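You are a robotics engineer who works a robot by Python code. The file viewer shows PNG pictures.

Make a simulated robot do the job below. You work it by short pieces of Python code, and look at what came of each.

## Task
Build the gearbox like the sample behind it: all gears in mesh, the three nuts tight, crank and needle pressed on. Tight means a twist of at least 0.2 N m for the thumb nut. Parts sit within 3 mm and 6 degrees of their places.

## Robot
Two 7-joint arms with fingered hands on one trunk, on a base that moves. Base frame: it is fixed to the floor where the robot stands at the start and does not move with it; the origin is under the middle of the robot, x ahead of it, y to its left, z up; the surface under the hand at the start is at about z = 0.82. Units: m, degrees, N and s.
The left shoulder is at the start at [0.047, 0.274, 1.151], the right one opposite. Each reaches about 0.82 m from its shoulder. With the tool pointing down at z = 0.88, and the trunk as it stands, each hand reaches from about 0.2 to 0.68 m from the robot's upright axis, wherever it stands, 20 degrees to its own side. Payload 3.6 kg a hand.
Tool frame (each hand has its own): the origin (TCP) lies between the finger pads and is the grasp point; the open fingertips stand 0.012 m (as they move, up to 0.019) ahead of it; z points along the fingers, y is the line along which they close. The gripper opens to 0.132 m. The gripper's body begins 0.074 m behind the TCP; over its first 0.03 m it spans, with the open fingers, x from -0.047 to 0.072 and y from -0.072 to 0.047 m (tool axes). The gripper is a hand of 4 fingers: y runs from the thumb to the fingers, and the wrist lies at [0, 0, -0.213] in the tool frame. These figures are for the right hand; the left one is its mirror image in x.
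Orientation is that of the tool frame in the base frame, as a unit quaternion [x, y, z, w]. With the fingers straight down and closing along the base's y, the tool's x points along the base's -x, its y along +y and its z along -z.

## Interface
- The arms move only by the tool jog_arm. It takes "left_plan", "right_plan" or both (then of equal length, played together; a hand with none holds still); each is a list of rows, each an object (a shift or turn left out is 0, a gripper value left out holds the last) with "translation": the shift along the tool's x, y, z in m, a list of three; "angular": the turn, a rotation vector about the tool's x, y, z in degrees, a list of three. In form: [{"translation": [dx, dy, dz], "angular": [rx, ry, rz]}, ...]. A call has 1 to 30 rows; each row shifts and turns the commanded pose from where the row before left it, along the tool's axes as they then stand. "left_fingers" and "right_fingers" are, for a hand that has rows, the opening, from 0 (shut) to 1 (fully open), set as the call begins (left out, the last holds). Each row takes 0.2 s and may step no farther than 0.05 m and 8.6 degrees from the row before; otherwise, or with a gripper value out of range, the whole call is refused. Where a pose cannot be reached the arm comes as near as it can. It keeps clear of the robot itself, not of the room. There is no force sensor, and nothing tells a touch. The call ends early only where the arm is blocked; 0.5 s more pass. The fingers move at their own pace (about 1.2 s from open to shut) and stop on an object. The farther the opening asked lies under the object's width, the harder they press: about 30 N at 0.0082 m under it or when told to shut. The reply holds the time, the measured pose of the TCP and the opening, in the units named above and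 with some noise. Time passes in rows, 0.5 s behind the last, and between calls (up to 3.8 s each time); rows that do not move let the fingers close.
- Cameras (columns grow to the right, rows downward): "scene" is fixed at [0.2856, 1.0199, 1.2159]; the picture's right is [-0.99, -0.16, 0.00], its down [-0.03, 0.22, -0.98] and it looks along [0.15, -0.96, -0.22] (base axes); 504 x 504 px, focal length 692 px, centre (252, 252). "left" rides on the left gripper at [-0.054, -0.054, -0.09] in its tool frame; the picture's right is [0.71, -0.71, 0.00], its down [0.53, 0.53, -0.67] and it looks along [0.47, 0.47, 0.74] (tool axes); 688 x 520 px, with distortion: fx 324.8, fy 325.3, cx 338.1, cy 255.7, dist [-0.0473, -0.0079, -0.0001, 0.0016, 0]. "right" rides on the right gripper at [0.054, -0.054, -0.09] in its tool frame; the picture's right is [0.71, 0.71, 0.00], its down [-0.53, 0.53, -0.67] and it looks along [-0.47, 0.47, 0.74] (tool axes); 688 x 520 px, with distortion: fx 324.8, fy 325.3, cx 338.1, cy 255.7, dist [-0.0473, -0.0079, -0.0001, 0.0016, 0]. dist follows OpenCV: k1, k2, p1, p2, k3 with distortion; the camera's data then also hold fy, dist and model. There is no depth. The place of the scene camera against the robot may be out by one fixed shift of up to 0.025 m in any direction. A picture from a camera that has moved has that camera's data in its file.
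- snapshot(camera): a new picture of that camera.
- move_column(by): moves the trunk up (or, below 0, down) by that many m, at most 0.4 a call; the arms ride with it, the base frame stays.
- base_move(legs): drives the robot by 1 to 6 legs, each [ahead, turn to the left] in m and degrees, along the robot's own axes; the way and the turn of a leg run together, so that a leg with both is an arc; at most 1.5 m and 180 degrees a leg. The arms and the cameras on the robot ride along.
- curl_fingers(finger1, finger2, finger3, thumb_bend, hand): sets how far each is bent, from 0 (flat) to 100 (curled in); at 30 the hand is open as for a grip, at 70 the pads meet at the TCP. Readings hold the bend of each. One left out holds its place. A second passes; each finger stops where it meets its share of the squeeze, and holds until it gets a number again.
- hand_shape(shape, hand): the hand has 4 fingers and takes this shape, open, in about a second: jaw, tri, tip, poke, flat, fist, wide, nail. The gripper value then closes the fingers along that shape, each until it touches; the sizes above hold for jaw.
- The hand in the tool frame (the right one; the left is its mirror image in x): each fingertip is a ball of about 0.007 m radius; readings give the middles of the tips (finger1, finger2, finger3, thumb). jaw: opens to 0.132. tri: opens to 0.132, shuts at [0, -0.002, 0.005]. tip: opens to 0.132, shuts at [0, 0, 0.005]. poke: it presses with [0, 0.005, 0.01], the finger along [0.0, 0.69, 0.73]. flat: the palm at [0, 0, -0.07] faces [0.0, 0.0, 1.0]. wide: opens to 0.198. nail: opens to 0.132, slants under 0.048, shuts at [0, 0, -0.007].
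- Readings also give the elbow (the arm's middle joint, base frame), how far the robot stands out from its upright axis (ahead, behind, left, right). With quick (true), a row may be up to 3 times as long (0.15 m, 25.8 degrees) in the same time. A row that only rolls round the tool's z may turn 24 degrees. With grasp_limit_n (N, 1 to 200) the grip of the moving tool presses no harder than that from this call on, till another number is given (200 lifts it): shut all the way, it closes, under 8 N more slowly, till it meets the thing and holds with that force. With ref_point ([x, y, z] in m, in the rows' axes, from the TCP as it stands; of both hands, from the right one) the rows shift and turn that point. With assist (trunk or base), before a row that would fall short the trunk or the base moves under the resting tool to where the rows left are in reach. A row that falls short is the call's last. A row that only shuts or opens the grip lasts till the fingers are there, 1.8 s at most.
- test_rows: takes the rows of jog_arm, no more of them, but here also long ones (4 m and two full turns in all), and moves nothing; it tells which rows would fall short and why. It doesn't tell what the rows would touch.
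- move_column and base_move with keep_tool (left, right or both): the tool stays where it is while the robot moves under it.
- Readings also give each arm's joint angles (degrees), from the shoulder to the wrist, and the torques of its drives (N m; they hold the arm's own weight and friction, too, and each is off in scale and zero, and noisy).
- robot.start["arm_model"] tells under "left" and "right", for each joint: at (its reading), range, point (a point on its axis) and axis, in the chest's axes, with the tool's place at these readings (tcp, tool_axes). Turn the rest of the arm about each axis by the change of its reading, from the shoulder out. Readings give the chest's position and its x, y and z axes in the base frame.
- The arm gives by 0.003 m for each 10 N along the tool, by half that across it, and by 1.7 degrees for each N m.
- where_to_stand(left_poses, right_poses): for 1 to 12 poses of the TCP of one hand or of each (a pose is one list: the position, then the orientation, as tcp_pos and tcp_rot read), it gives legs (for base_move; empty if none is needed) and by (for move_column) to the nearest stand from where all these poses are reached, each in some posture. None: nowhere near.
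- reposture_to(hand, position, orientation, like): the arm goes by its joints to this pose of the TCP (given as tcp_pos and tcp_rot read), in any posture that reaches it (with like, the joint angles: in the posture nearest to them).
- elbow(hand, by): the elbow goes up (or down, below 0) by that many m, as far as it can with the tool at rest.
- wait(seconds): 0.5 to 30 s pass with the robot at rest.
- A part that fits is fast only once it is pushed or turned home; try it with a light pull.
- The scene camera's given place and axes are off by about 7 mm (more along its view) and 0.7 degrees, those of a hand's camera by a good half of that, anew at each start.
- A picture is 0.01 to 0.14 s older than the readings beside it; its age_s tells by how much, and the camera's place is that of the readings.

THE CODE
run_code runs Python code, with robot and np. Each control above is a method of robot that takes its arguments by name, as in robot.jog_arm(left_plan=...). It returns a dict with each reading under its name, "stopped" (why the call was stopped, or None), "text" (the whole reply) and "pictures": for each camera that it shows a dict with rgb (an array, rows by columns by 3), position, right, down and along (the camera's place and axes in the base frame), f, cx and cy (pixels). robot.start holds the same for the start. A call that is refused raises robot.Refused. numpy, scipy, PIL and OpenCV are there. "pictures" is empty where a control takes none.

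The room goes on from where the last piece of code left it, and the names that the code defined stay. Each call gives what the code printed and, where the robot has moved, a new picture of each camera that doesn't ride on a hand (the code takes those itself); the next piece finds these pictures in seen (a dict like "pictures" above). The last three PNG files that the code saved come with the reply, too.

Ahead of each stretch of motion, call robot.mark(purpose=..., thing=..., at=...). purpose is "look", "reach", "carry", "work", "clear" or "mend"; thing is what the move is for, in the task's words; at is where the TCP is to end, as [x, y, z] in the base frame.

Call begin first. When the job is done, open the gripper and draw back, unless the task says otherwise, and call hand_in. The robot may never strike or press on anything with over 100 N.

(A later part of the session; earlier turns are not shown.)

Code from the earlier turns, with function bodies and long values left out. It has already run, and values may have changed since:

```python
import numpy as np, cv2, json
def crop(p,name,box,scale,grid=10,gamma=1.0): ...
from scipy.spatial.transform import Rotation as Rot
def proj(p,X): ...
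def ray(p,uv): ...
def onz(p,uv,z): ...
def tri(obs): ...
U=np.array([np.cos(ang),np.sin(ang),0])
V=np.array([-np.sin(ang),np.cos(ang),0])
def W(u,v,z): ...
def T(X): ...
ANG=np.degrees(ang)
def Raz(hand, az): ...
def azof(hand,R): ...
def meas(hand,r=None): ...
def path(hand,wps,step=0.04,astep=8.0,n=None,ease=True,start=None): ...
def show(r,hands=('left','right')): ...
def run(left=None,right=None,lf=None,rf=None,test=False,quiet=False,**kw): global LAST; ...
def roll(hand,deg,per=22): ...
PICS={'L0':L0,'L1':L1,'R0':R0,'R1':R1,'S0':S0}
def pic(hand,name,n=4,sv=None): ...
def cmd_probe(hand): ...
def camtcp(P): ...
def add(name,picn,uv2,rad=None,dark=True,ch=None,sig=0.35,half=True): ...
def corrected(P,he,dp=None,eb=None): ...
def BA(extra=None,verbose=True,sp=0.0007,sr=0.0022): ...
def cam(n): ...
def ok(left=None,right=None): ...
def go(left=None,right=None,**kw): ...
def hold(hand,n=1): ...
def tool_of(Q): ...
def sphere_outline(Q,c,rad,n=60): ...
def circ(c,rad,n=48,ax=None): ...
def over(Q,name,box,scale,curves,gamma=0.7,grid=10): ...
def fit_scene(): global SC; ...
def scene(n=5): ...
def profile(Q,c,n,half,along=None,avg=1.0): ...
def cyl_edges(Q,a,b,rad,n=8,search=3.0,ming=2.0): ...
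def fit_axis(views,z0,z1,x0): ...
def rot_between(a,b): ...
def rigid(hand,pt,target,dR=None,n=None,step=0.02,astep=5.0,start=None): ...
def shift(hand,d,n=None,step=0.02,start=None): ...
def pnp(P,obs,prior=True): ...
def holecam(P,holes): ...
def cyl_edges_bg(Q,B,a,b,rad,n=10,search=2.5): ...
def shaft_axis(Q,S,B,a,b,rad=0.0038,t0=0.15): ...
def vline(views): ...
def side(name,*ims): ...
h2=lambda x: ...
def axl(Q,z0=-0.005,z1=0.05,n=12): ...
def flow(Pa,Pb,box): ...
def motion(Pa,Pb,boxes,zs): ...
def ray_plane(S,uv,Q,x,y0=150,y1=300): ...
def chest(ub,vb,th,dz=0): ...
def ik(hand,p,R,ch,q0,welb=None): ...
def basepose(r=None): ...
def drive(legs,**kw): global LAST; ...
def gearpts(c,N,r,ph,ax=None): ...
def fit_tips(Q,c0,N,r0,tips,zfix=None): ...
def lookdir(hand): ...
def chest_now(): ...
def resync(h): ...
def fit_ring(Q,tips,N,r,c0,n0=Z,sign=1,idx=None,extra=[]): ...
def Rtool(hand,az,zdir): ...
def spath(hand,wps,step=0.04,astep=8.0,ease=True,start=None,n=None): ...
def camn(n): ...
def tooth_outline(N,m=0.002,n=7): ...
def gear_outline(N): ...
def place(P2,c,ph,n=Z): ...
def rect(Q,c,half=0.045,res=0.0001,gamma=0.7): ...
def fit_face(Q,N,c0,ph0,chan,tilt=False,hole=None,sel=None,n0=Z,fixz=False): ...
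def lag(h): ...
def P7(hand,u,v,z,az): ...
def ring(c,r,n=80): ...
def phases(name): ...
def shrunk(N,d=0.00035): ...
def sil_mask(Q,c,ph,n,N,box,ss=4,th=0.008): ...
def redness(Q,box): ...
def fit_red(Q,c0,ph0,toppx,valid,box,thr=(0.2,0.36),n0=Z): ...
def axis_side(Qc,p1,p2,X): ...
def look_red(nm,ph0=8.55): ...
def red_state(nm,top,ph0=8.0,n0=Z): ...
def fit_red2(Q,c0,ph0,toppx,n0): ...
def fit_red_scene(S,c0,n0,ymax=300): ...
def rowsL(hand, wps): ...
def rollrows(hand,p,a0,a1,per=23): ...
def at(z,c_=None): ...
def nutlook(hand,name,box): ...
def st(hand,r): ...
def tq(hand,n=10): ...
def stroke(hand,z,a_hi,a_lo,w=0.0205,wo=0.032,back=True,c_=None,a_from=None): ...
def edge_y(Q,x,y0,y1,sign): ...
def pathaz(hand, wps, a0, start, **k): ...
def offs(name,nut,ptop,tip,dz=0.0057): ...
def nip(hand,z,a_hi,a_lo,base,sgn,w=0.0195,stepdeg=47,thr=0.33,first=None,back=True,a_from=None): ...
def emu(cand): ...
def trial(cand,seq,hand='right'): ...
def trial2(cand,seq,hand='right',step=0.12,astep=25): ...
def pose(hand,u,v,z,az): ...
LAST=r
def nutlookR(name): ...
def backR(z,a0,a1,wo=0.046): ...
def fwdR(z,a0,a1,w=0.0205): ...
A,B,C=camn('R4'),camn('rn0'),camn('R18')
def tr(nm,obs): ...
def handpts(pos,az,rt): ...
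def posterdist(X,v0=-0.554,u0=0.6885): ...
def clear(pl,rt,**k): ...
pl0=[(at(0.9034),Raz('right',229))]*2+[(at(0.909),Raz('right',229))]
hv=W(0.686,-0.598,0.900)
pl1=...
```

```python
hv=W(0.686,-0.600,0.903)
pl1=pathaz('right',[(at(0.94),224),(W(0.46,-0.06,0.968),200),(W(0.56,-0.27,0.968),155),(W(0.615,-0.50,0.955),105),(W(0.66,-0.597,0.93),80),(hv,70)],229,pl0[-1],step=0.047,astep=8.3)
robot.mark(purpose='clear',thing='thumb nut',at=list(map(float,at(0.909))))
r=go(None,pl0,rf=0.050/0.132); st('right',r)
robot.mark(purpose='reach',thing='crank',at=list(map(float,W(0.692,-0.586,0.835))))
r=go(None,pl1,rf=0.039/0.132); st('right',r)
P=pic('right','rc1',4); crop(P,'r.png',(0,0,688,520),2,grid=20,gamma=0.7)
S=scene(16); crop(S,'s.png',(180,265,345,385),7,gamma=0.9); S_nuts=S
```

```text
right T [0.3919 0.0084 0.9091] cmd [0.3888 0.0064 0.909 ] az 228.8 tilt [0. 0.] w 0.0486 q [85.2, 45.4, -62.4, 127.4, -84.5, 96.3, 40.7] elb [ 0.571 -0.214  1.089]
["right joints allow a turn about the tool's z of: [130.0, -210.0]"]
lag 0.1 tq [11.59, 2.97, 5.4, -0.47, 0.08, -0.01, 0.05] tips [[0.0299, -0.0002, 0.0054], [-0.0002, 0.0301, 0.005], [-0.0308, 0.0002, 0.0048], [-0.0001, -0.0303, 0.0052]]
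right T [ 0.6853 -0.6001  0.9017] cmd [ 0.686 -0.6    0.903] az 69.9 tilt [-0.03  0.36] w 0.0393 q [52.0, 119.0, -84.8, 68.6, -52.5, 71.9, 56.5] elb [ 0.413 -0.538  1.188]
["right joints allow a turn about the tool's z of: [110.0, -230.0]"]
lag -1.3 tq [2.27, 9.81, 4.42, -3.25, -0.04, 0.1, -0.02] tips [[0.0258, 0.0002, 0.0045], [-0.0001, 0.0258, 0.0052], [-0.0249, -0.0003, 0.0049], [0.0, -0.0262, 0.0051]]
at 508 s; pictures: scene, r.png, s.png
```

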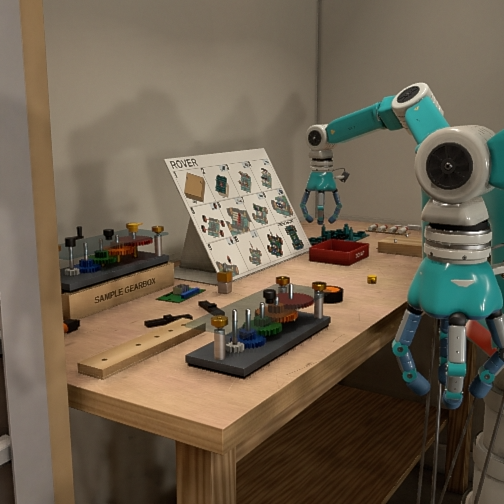

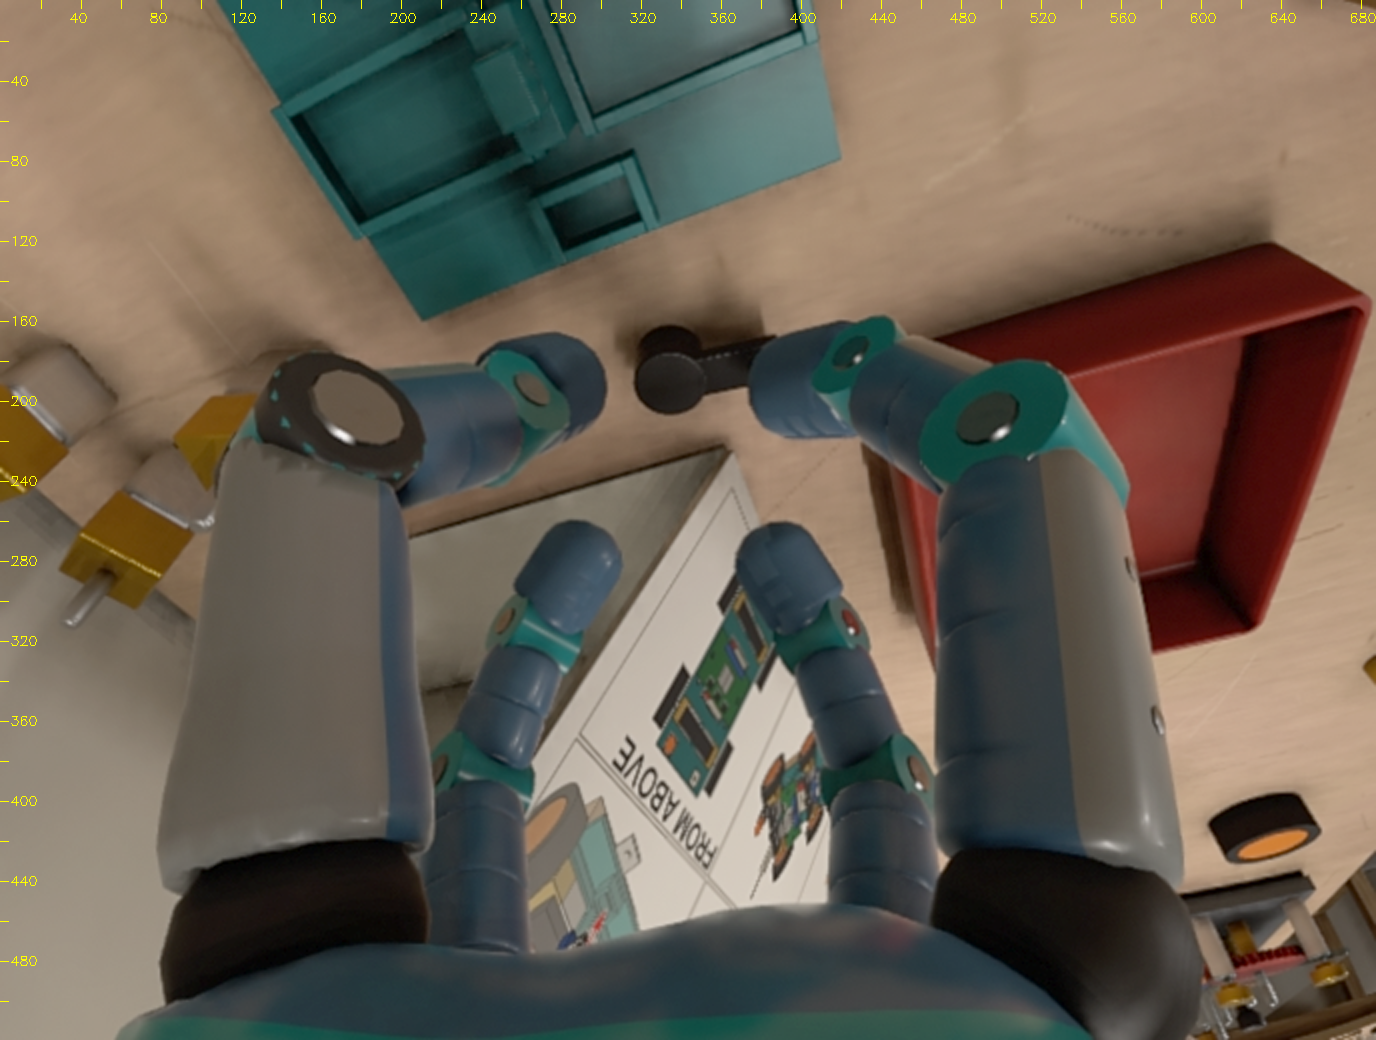

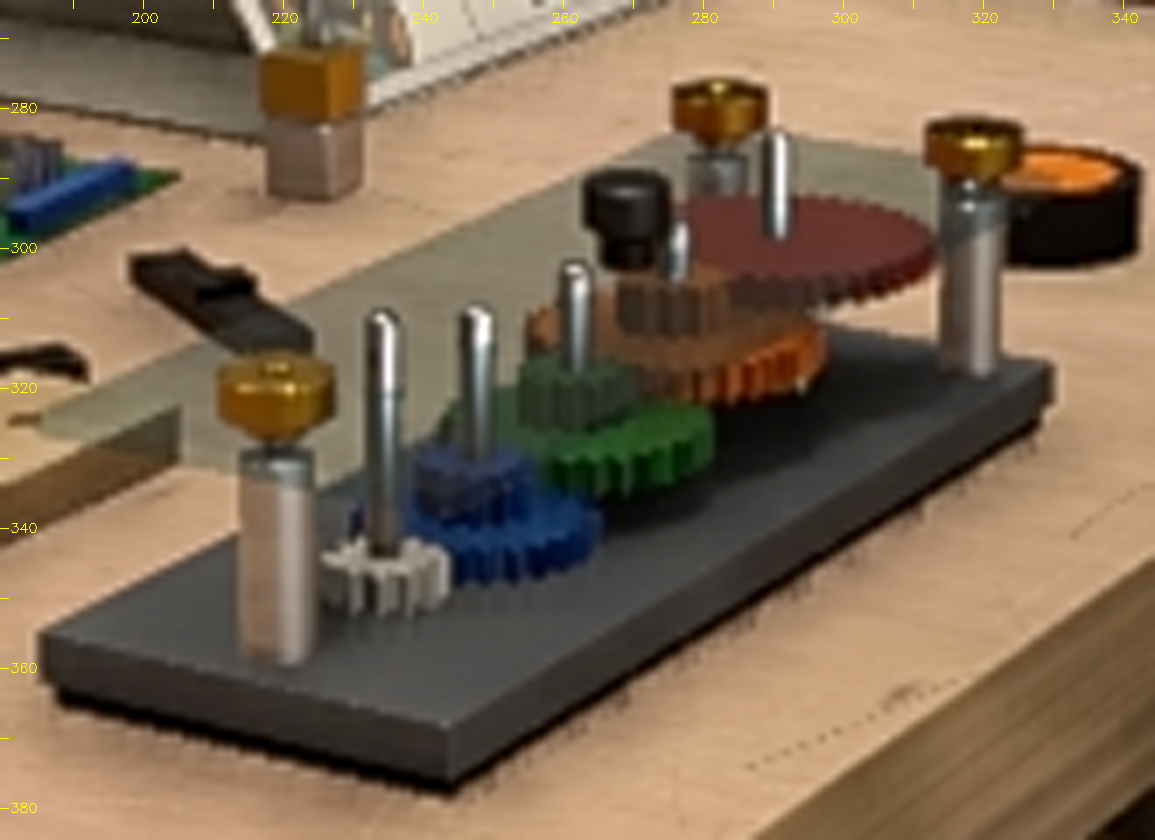

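```python
Q=camn('rc1'); crop(Q,'a.png',(260,90,400,250),7,gamma=0.5)
for z in (0.835,0.8375,0.84):
    print(z,'hub top',T(onz(Q,(333.8,190.8),z)),np.linalg.norm(onz(Q,(316.7,190),z)-onz(Q,(351,190),z)))
print('hub bottom near edge',T(onz(Q,(333.5,161.8),0.8215)))
hub=tri([(Q,(333.8,190.8)),(camn('R4'),(424,260.5))]); print(T(hub[0]),hub[1])
print('poster corner',T(onz(Q,(366,224.5),0.8225)),T(onz(Q,(362,222.5),0.8215)),'base edge',T(onz(Q,(210,267),0.8215)))
print('chassis',T(onz(Q,(210.5,160),0.825)),T(onz(Q,(419.5,79),0.825)),'box',T(onz(Q,(281,131.5),0.832)),T(onz(Q,(328.5,111.5),0.832)))
d=ray(Q,(270,372))[0]; o=np.array(Q['position']); s=(-0.553-T(o)[1])/(d@V); print(T(o+s*d))
print('arm',T(onz(Q,(352,196),0.8375)),T(onz(Q,(374,191.5),0.8375)),T(onz(Q,(352,180),0.8375)),T(onz(Q,(374,175),0.8375)))
```

```text
0.835 hub top [ 0.6944 -0.5829  0.835 ] 0.019024350733355042
0.8375 hub top [ 0.6939 -0.5843  0.8375] 0.018724300966772457
0.84 hub top [ 0.6934 -0.5857  0.84  ] 0.01842425120018979
hub bottom near edge [ 0.6909 -0.5932  0.8215]
[ 0.693  -0.5855  0.8383] [array([ 0.8, -1.5]), array([0.7, 0.3])]
poster corner [ 0.6863 -0.5456  0.8225] [ 0.6884 -0.5473  0.8215] base edge [ 0.8054 -0.5479  0.8215]
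chassis [ 0.7539 -0.6198  0.825 ] [ 0.6371 -0.6203  0.825 ] box [ 0.7079 -0.6222  0.832 ] [ 0.6822 -0.6229  0.832 ]
[ 0.7357 -0.553   0.9201]
arm [ 0.6856 -0.5778  0.8375] [ 0.6734 -0.5763  0.8375] [ 0.6825 -0.5871  0.8375] [ 0.6706 -0.5859  0.8375]
at 508 s; pictures: a.png
```

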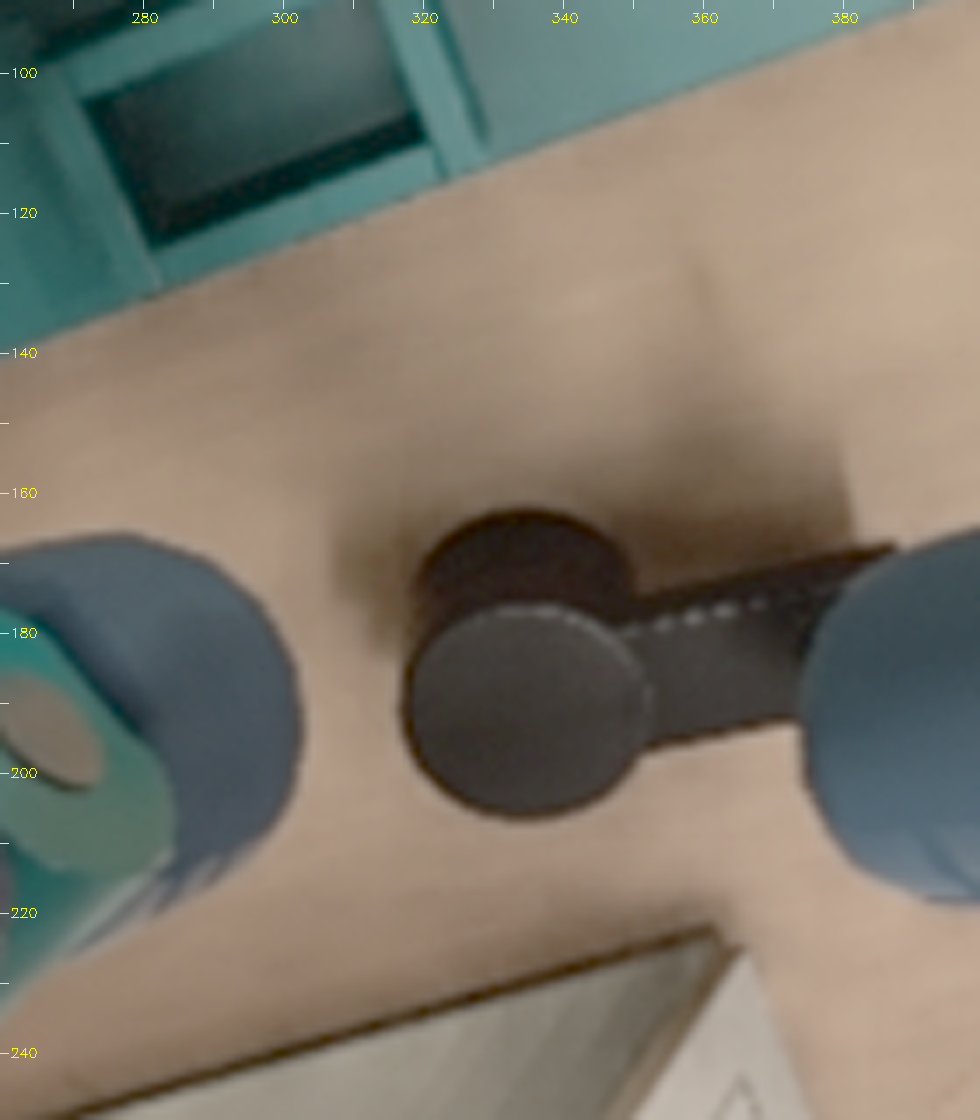

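```python
c=np.array([0.6942,-0.5853])
pl=path('right',[(W(0.692,-0.590,0.888),70),(at(0.872),70)],step=0.012)
print(len(pl),clear(pl,23.7,v0=-0.550))
r=go(None,pl,rf=0.035/0.132); st('right',r)
P=pic('right','rc2',4); crop(P,'r.png',(150,60,550,400),3,grid=20,gamma=0.6)
```

```text
5 [17, 12, 9, 9, 8]
right T [ 0.6967 -0.5852  0.8696] cmd [ 0.6942 -0.5853  0.872 ] az 69.9 tilt [0.12 0.3 ] w 0.0351 q [50.5, 115.7, -85.7, 69.5, -52.4, 67.5, 58.4] elb [ 0.429 -0.53   1.18 ]
["right joints allow a turn about the tool's z of: [110.0, -230.0]"]
lag -2.4 tq [2.68, 10.36, 4.29, -2.74, -0.06, -0.09, 0.04] tips [[0.0241, 0.0003, 0.0049], [0.0001, 0.0244, 0.0055], [-0.0239, -0.0001, 0.0051], [0.0007, -0.0235, 0.0051]]
at 509 s; pictures: scene, r.png
```

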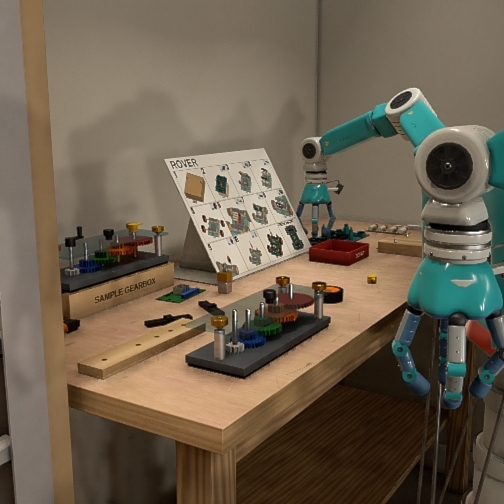

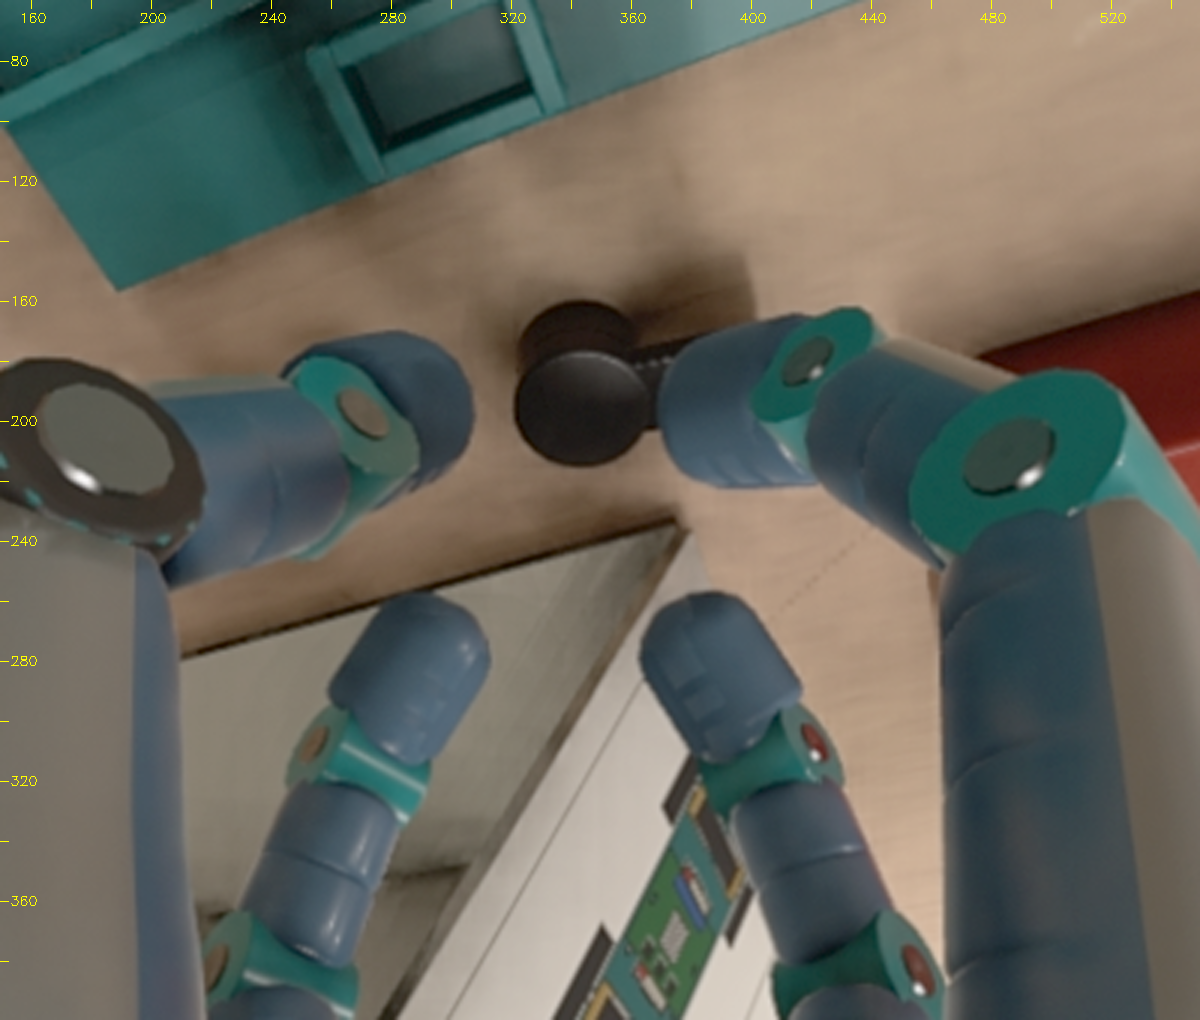

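```python
Q=camn('rc2'); x=T(onz(Q,(342.8,195.8),0.8375)); print(x, x-T(meas('right')[0]), 'poster',T(onz(Q,(375,232.5),0.8225)),T(onz(Q,(215,277.5),0.8225)))
c=np.array([0.6930,-0.5858])
pl=path('right',[(at(0.860),70),(at(0.8365),70)],step=0.01)
print(len(pl),clear(pl,24,v0=-0.550))
r=go(None,pl); st('right',r)
P=pic('right','rc3',4); crop(P,'r.png',(200,120,500,380),4,grid=20,gamma=0.6)
```

```text
[ 0.6923 -0.5849  0.8375] [-0.0043  0.0003 -0.0321] poster [ 0.6865 -0.5491  0.8225] [ 0.7873 -0.5495  0.8225]
5 [8, 8, 10, 8, 7]
right T [ 0.6928 -0.5858  0.8343] cmd [ 0.693  -0.5858  0.8365] az 69.9 tilt [0.12 0.3 ] w 0.0351 q [47.9, 113.5, -88.5, 70.0, -49.9, 61.9, 57.4] elb [ 0.433 -0.532  1.169]
["right joints allow a turn about the tool's z of: [110.0, -230.0]"]
lag -2.2 tq [3.17, 11.02, 4.17, -2.74, -0.02, 0.0, 0.05] tips [[0.0241, 0.0003, 0.0049], [0.0001, 0.0244, 0.0055], [-0.0239, -0.0001, 0.0051], [0.0007, -0.0235, 0.0051]]
at 510 s; pictures: scene, r.png
```

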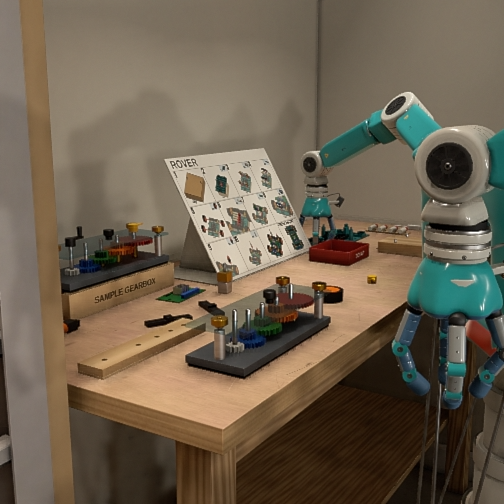

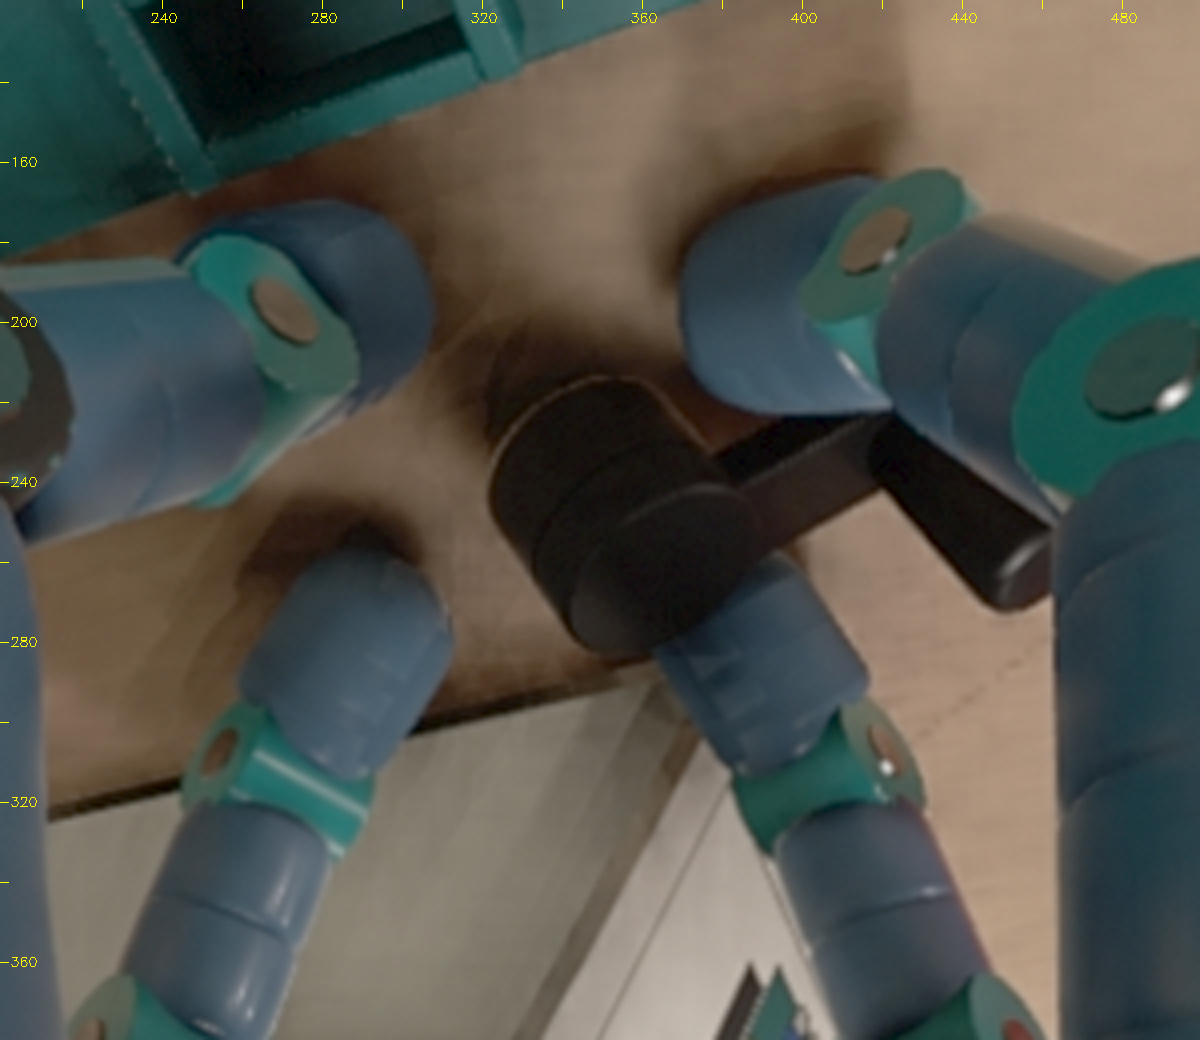

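```python
P=pic('right','rc3',10); Q=camn('rc3'); crop(Q,'a.png',(305,190,475,310),7,gamma=0.45)
S=scene(24); crop(S,'s.png',(295,195,355,255),16,gamma=0.7)
```

```text
at 510 s; pictures: a.png, s.png
```

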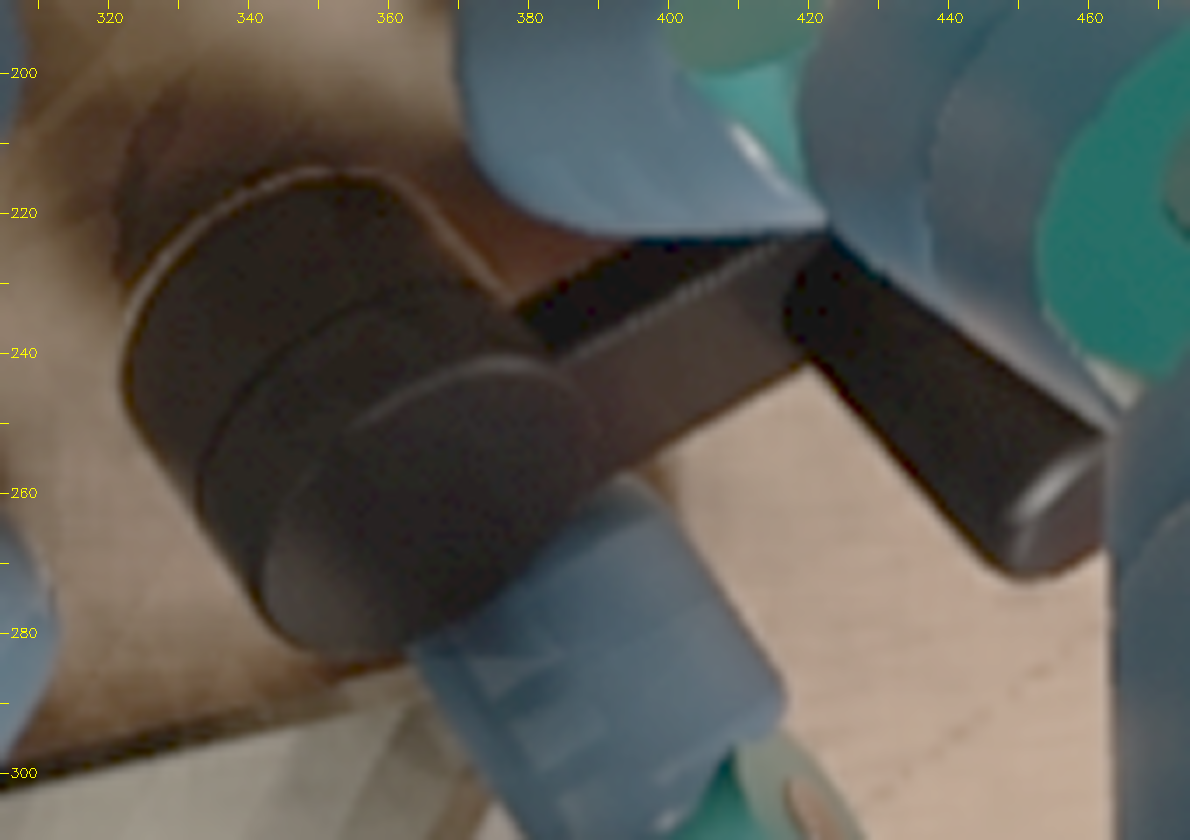

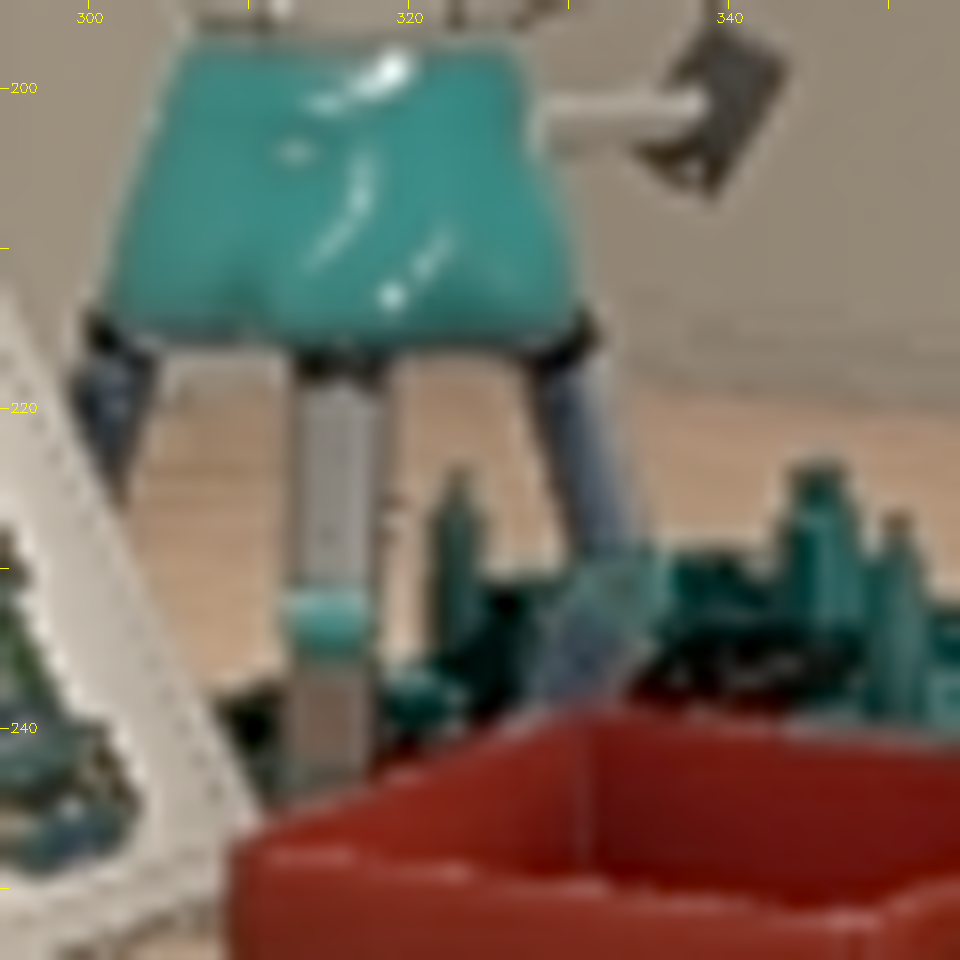

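```python
from scipy.optimize import least_squares
from scipy.spatial import cKDTree
def circ(r,z,cx=0,n=360): 
    a=np.linspace(0,2*np.pi,n); return np.c_[cx+r*np.cos(a),r*np.sin(a),np.full(n,z)]
def seg(a,b,n=100): return np.linspace(a,b,n)
obs={'top':[(354,251),(365,244),(376,240.7),(384,243),(389.5,252),(382,267),(373,276),(363,282),(351,283),(343.5,278),(341.8,271),(346,260)],
     'bot':[(322,244),(323.5,235),(330,225.5),(340,217.5),(350,214),(358,215.5)],
     'htop':[(447.5,266),(452,259),(460,253.8),(451,272),(458,270)],
     'e1':[(386,241.2),(400,233.5),(416,224)],'e2':[(392,256.5),(405,249),(419,241.5)]}
def model(x):
    R=Rot.from_rotvec(x[3:6])*Rot.from_euler('z',ANG+173,degrees=True); o=W(*x[:3]); L,H=x[6:8]
    f=lambda P_: R.apply(P_)+o
    return {'top':f(circ(0.0094,0.016)),'bot':f(circ(0.0094,0)),'htop':f(circ(0.0045,H,L)),
            'e1':f(seg([0.008,0.005,0.0157],[0.034,0.005,0.0157])),'e2':f(seg([0.008,-0.005,0.0157],[0.034,-0.005,0.0157]))},R,o
def res(x):
    m,R,o=model(x); out=[]
    for k,v in obs.items(): out+=list(cKDTree(proj(Q,m[k])).query(np.array(v))[0])
    out.append((T(m['bot'][m['bot'][:,2].argmin()])[2]-0.8215)*1500); out.append((x[6]-0.026)*300); out.append((x[7]-0.036)*300)
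    return np.array(out)
best=None
for dirn in (110,130,150):
    ax=Rot.from_euler('z',ANG+dirn+90,degrees=True).apply([1,0,0])*np.radians(28)
    s=least_squares(res,np.r_[0.692,-0.584,0.826,ax,0.026,0.036],x_scale=[1e-3]*3+[0.05]*3+[1e-3]*2,diff_step=1e-3)
    if best is None or s.cost<best.cost: best=s
x=best.x; m,R,o=model(x); print(best.cost,x)
tb=lambda v: np.array([v@U,v@V,v[2]])
zc=tb(R.apply([0,0,1])); xc=tb(R.apply([1,0,0])); print('axis',zc,'tilt',np.degrees(np.arccos(zc[2])),'dir',np.degrees(np.arctan2(zc[1],zc[0])),'arm',xc,np.degrees(np.arctan2(xc[1],xc[0])))
for nm,pt in [('hub top',[0,0,.016]),('arm end a',[0.031,0.005,0.011]),('arm end b',[0.031,-0.005,0.011]),('handle top',[x[6],0,x[7]])]: print(nm,T(R.apply(pt)+o))
over(Q,'a.png',(305,190,475,310),7,list(m.values()),gamma=0.45)
tp=np.array(LAST['right_fingertips']); pm,Rm=meas('right')
for t_ in tp: w_=Rm.apply(t_)+pm; print('tip',T(w_),'in crank frame',(R.inv().apply(w_-o)*1e3).round(1))
```

```text
5.506110829191272 [ 0.6909 -0.583   0.8267 -0.3668 -0.301   0.019   0.0252  0.0339]
axis [-0.4057  0.2101  0.8895] tilt 27.18332929654291 dir 152.62270343565555 arm [-0.9035  0.0554 -0.4251] 176.4917678415249
hub top [ 0.6844 -0.5796  0.841 ]
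arm end a [ 0.6577 -0.5838  0.8242]
arm end b [ 0.6591 -0.5741  0.8225]
handle top [ 0.6543 -0.5744  0.8462]
tip [ 0.6708 -0.5957  0.8293] in crank frame [16.3 15.6  7.7]
tip [ 0.6825 -0.5637  0.8289] in crank frame [  7.7 -17.3   9.4]
tip [ 0.7145 -0.5759  0.8293] in crank frame [-22.1  -9.8  -5.8]
tip [ 0.7021 -0.6074  0.8291] in crank frame [-12.5  22.7  -7.6]
at 510 s; pictures: a.png
```

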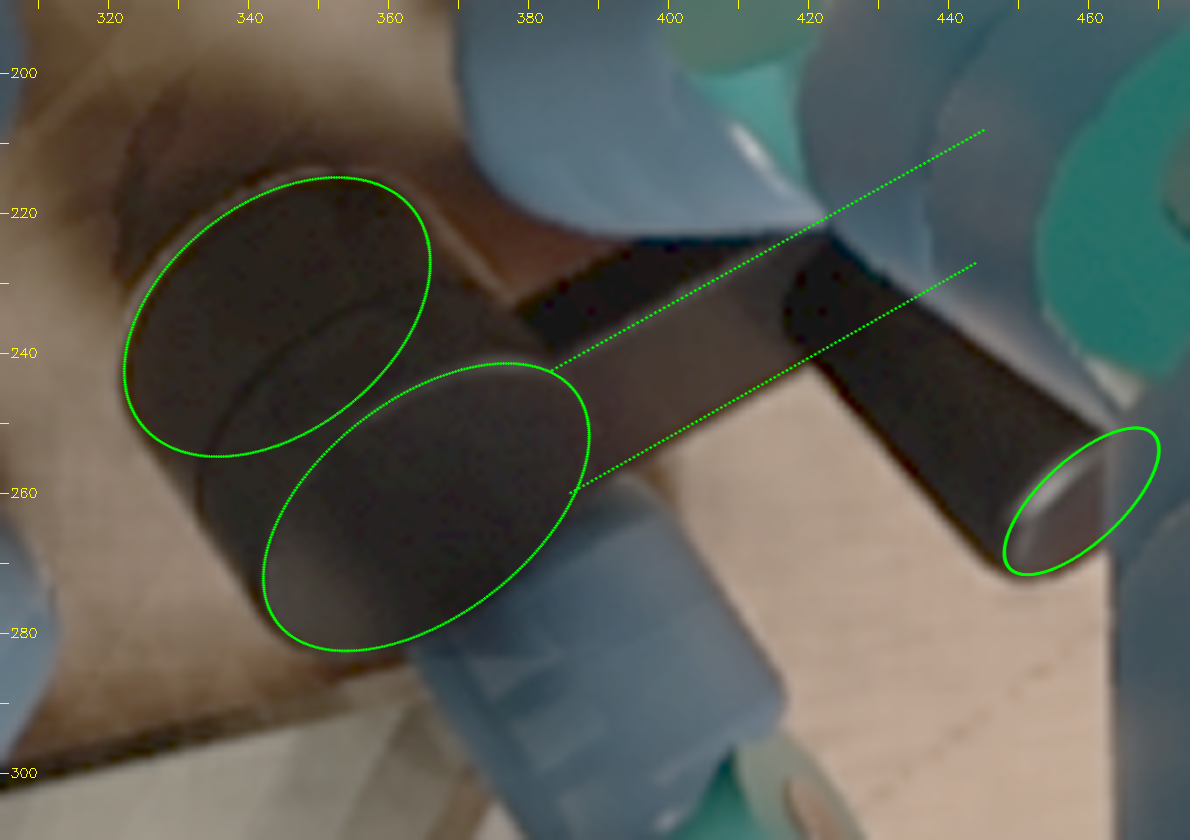

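```python
mid=R.apply([0,0,0.008])+o; print('hub mid',T(mid))
tgt=np.array([T(mid)[0]+0.0005,T(mid)[1]-0.0018,0.8333+0.005])
dm=tgt-T(pm); print(dm)
for t_ in tp:
    w_=Rm.apply(t_)+pm+dm[0]*U+dm[1]*V+[0,0,dm[2]]; print('open',(R.inv().apply(w_-o)*1e3).round(1),end=' ')
    t2=np.r_[t_[:2]/np.linalg.norm(t_[:2])*0.016,0.0045]; w_=Rm.apply(t2)+pm+dm[0]*U+dm[1]*V+[0,0,dm[2]]; print('closed',(R.inv().apply(w_-o)*1e3).round(1))
pl=shift('right',dm[0]*U+dm[1]*V+np.array([0,0,dm[2]-0.0005]),n=2); print(clear(pl,24,v0=-0.550))
robot.mark(purpose='mend',thing='crank',at=list(map(float,W(*tgt))))
r=go(None,pl); st('right',r)
P=pic('right','rc4',4); crop(P,'r.png',(200,120,500,380),4,grid=20,gamma=0.5)
```

```text
hub mid [ 0.6876 -0.5813  0.8339]
[-0.0047  0.0028  0.004 ]
open [19.  14.2 13.8] closed [12.3 10.1 11.9]
open [ 10.4 -18.6  15.4] closed [  6.4 -11.5  13.2]
open [-19.4 -11.2   0.2] closed [-13.3  -6.9   2.9]
open [-9.8 21.4 -1.5] closed [-7.  15.1  1.7]
[8, 7]
right T [ 0.6892 -0.5845  0.8393] cmd [ 0.6883 -0.583   0.84  ] az 69.9 tilt [0.16 0.2 ] w 0.0351 q [47.9, 114.9, -88.1, 72.2, -50.6, 61.7, 58.5] elb [ 0.429 -0.531  1.171]
["right joints allow a turn about the tool's z of: [110.0, -230.0]"]
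lag -0.7 tq [2.47, 11.7, 3.51, -2.67, 0.11, -0.04, 0.02] tips [[0.0241, 0.0003, 0.0049], [0.0001, 0.0244, 0.0055], [-0.0239, -0.0001, 0.0051], [0.0007, -0.0235, 0.0051]]
at 511 s; pictures: scene, r.png
```

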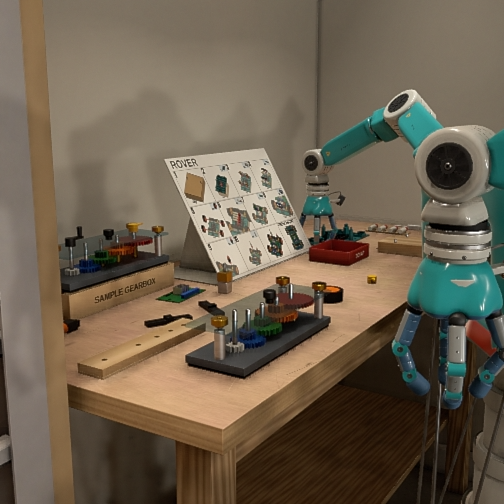

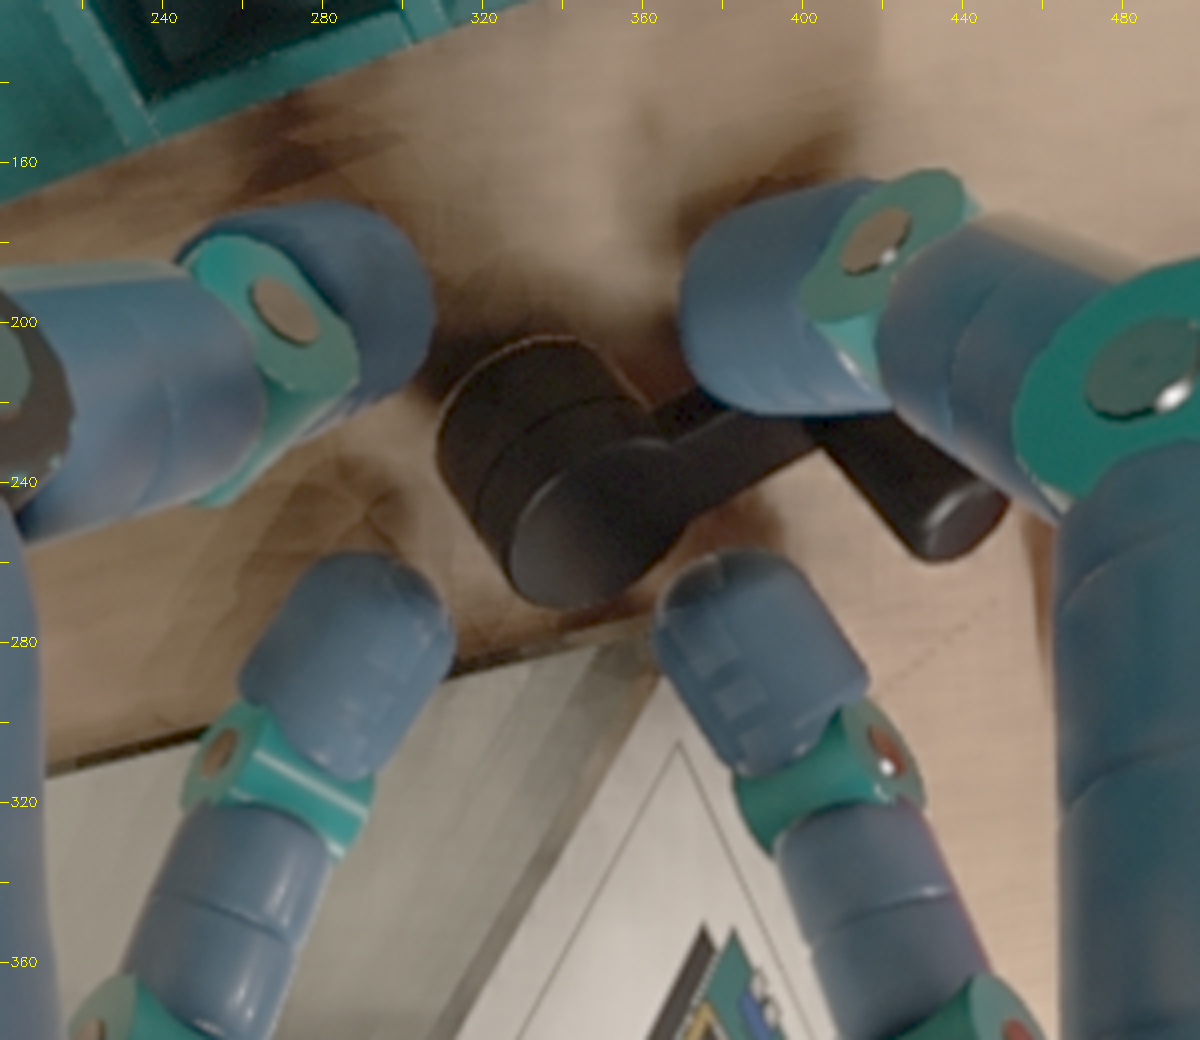

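```python
r=go(None,shift('right',[0,0,-0.0008],n=1)*6,rf=0.0,grasp_limit_n=5); st('right',r)
P=pic('right','rc5',6); crop(P,'r.png',(250,150,480,340),5,grid=20,gamma=0.5)
```

```text
right T [ 0.6874 -0.582   0.8369] cmd [ 0.6883 -0.583   0.8392] az 70.0 tilt [0.12 0.3 ] w 0.0176 q [47.8, 114.7, -88.2, 72.1, -50.4, 61.6, 58.4] elb [ 0.429 -0.534  1.174]
["right joints allow a turn about the tool's z of: [110.0, -230.0]"]
lag -2.3 tq [3.02, 11.4, 3.55, -3.06, 0.05, 0.0, 0.02] tips [[0.0152, 0.0012, 0.005], [0.0, 0.0165, 0.005], [-0.0163, 0.0001, 0.0046], [-0.0007, -0.0147, 0.0049]]
at 513 s; pictures: scene, r.png
```

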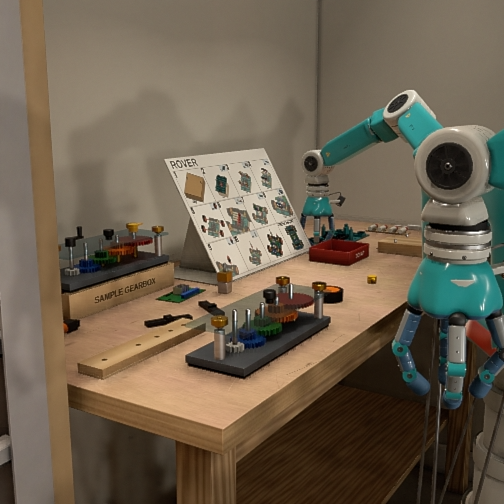

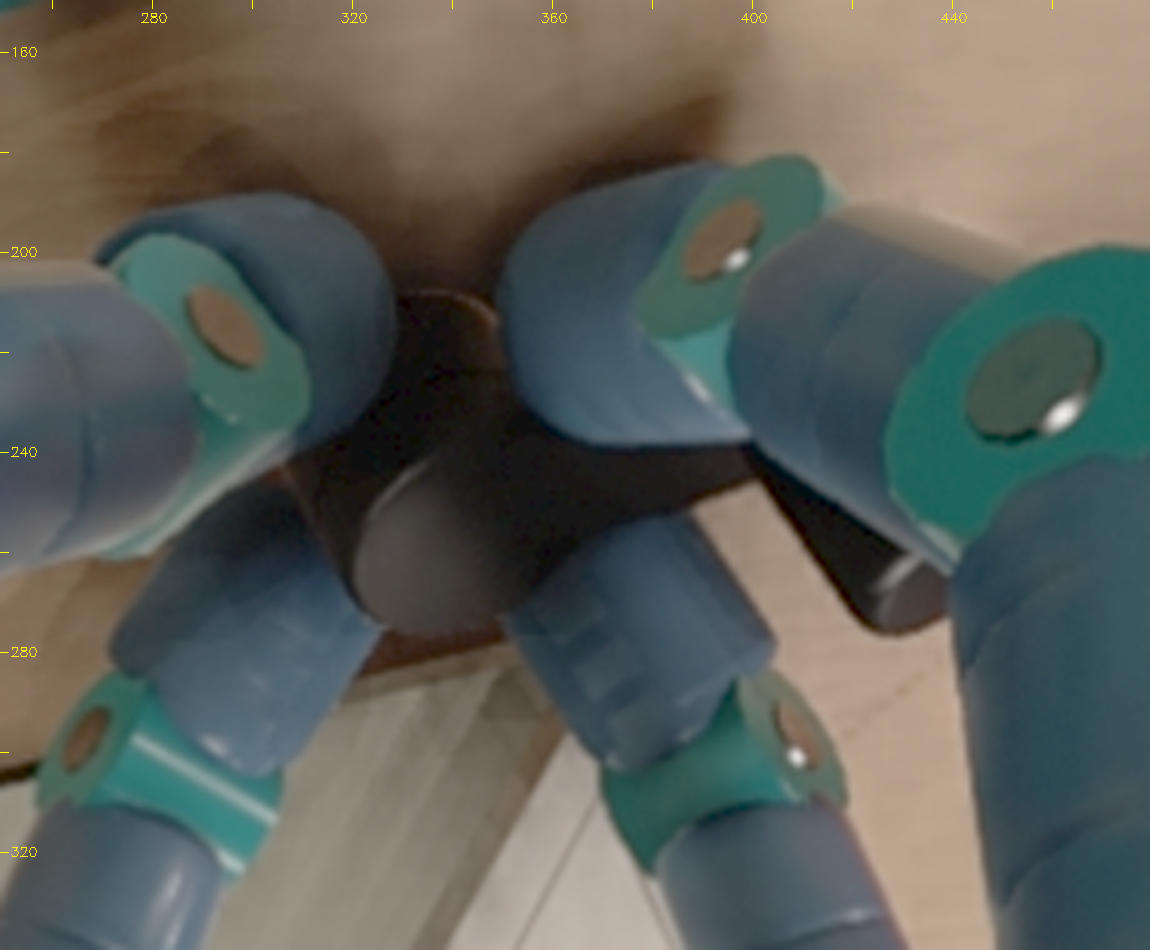

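```python
r=go(None,shift('right',np.array([0,0,-0.0042])+0.001*U-0.001*V,n=4)); st('right',r)
P=pic('right','rc6',6); crop(P,'r.png',(250,150,480,340),5,grid=20,gamma=0.5)
```

```text
right T [ 0.6896 -0.5835  0.8363] cmd [ 0.6893 -0.584   0.835 ] az 69.8 tilt [0.22 0.35] w 0.0177 q [47.7, 114.3, -88.3, 71.5, -50.0, 61.4, 58.0] elb [ 0.432 -0.53   1.17 ]
["right joints allow a turn about the tool's z of: [110.0, -230.0]"]
lag 1.3 tq [1.36, 9.76, 2.08, -2.77, -0.13, -0.14, -0.02] tips [[0.0152, 0.0012, 0.005], [0.0002, 0.0152, 0.005], [-0.0163, 0.0001, 0.0046], [0.0007, -0.0138, 0.0049]]
at 514 s; pictures: scene, r.png
```

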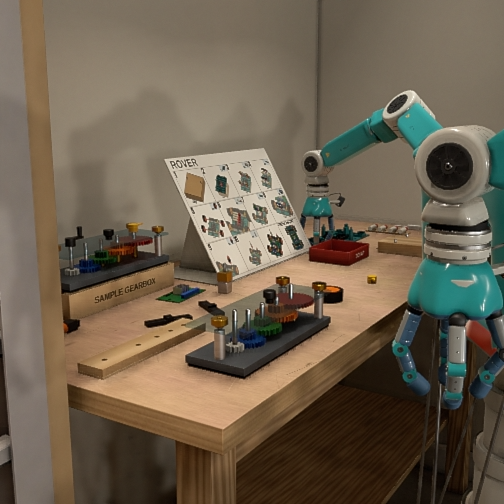

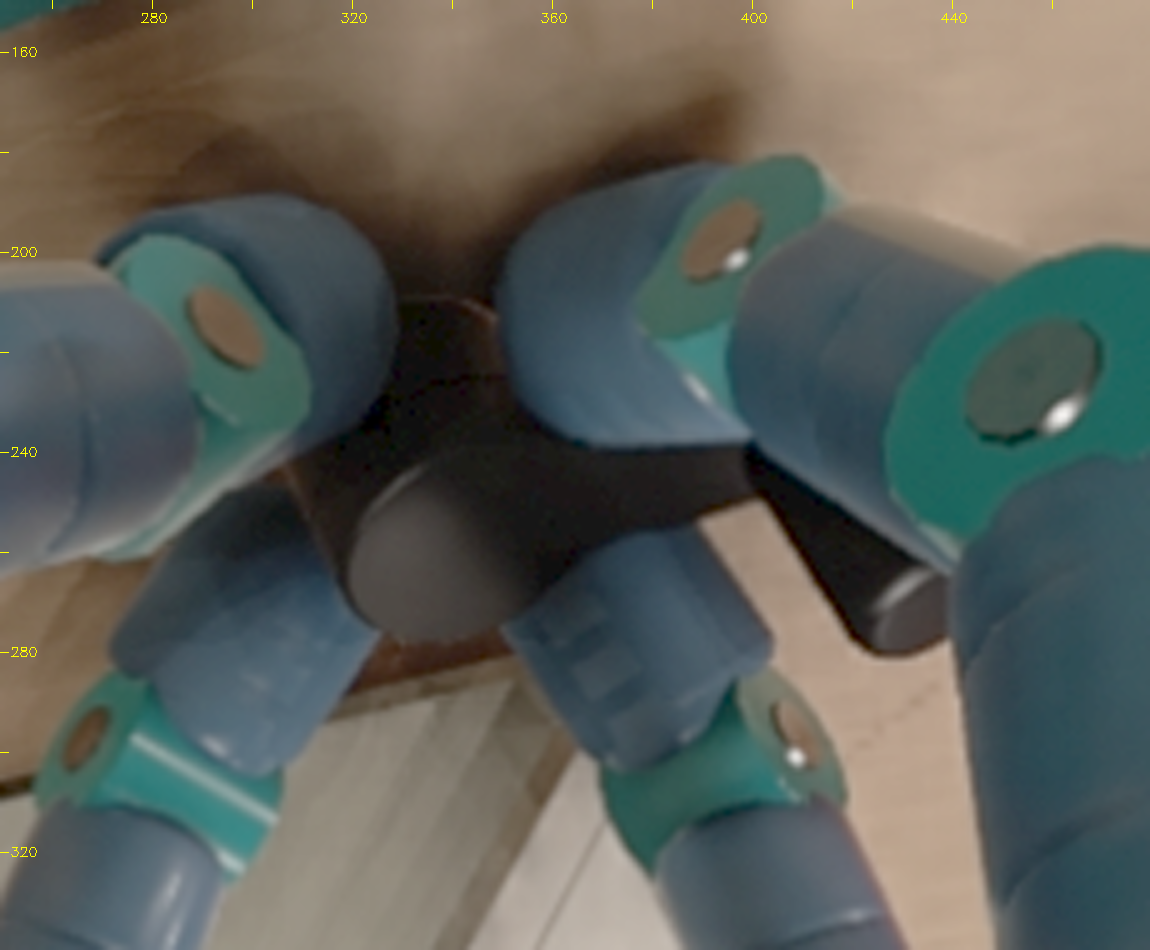

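```python
r=go(None,hold('right',1)+shift('right',np.array([0,0,-0.0008])+0.0048*U-0.0022*V,n=5),rf=0.0,grasp_limit_n=2); st('right',r)
P=pic('right','rc7',6); crop(P,'r.png',(250,150,480,340),5,grid=20,gamma=0.5)
```

```text
right T [ 0.694  -0.5859  0.8325] cmd [ 0.6941 -0.5862  0.8342] az 70.0 tilt [0.12 0.3 ] w 0.0184 q [47.6, 113.0, -88.3, 69.3, -49.8, 62.0, 57.3] elb [ 0.438 -0.53   1.165]
["right joints allow a turn about the tool's z of: [110.0, -230.0]"]
lag -1.7 tq [2.63, 10.84, 3.52, -2.65, 0.03, -0.21, 0.01] tips [[0.0166, 0.0001, 0.0045], [-0.0009, 0.0159, 0.0054], [-0.0163, 0.0001, 0.0046], [-0.0002, -0.0149, 0.0051]]
at 516 s; pictures: scene, r.png
```

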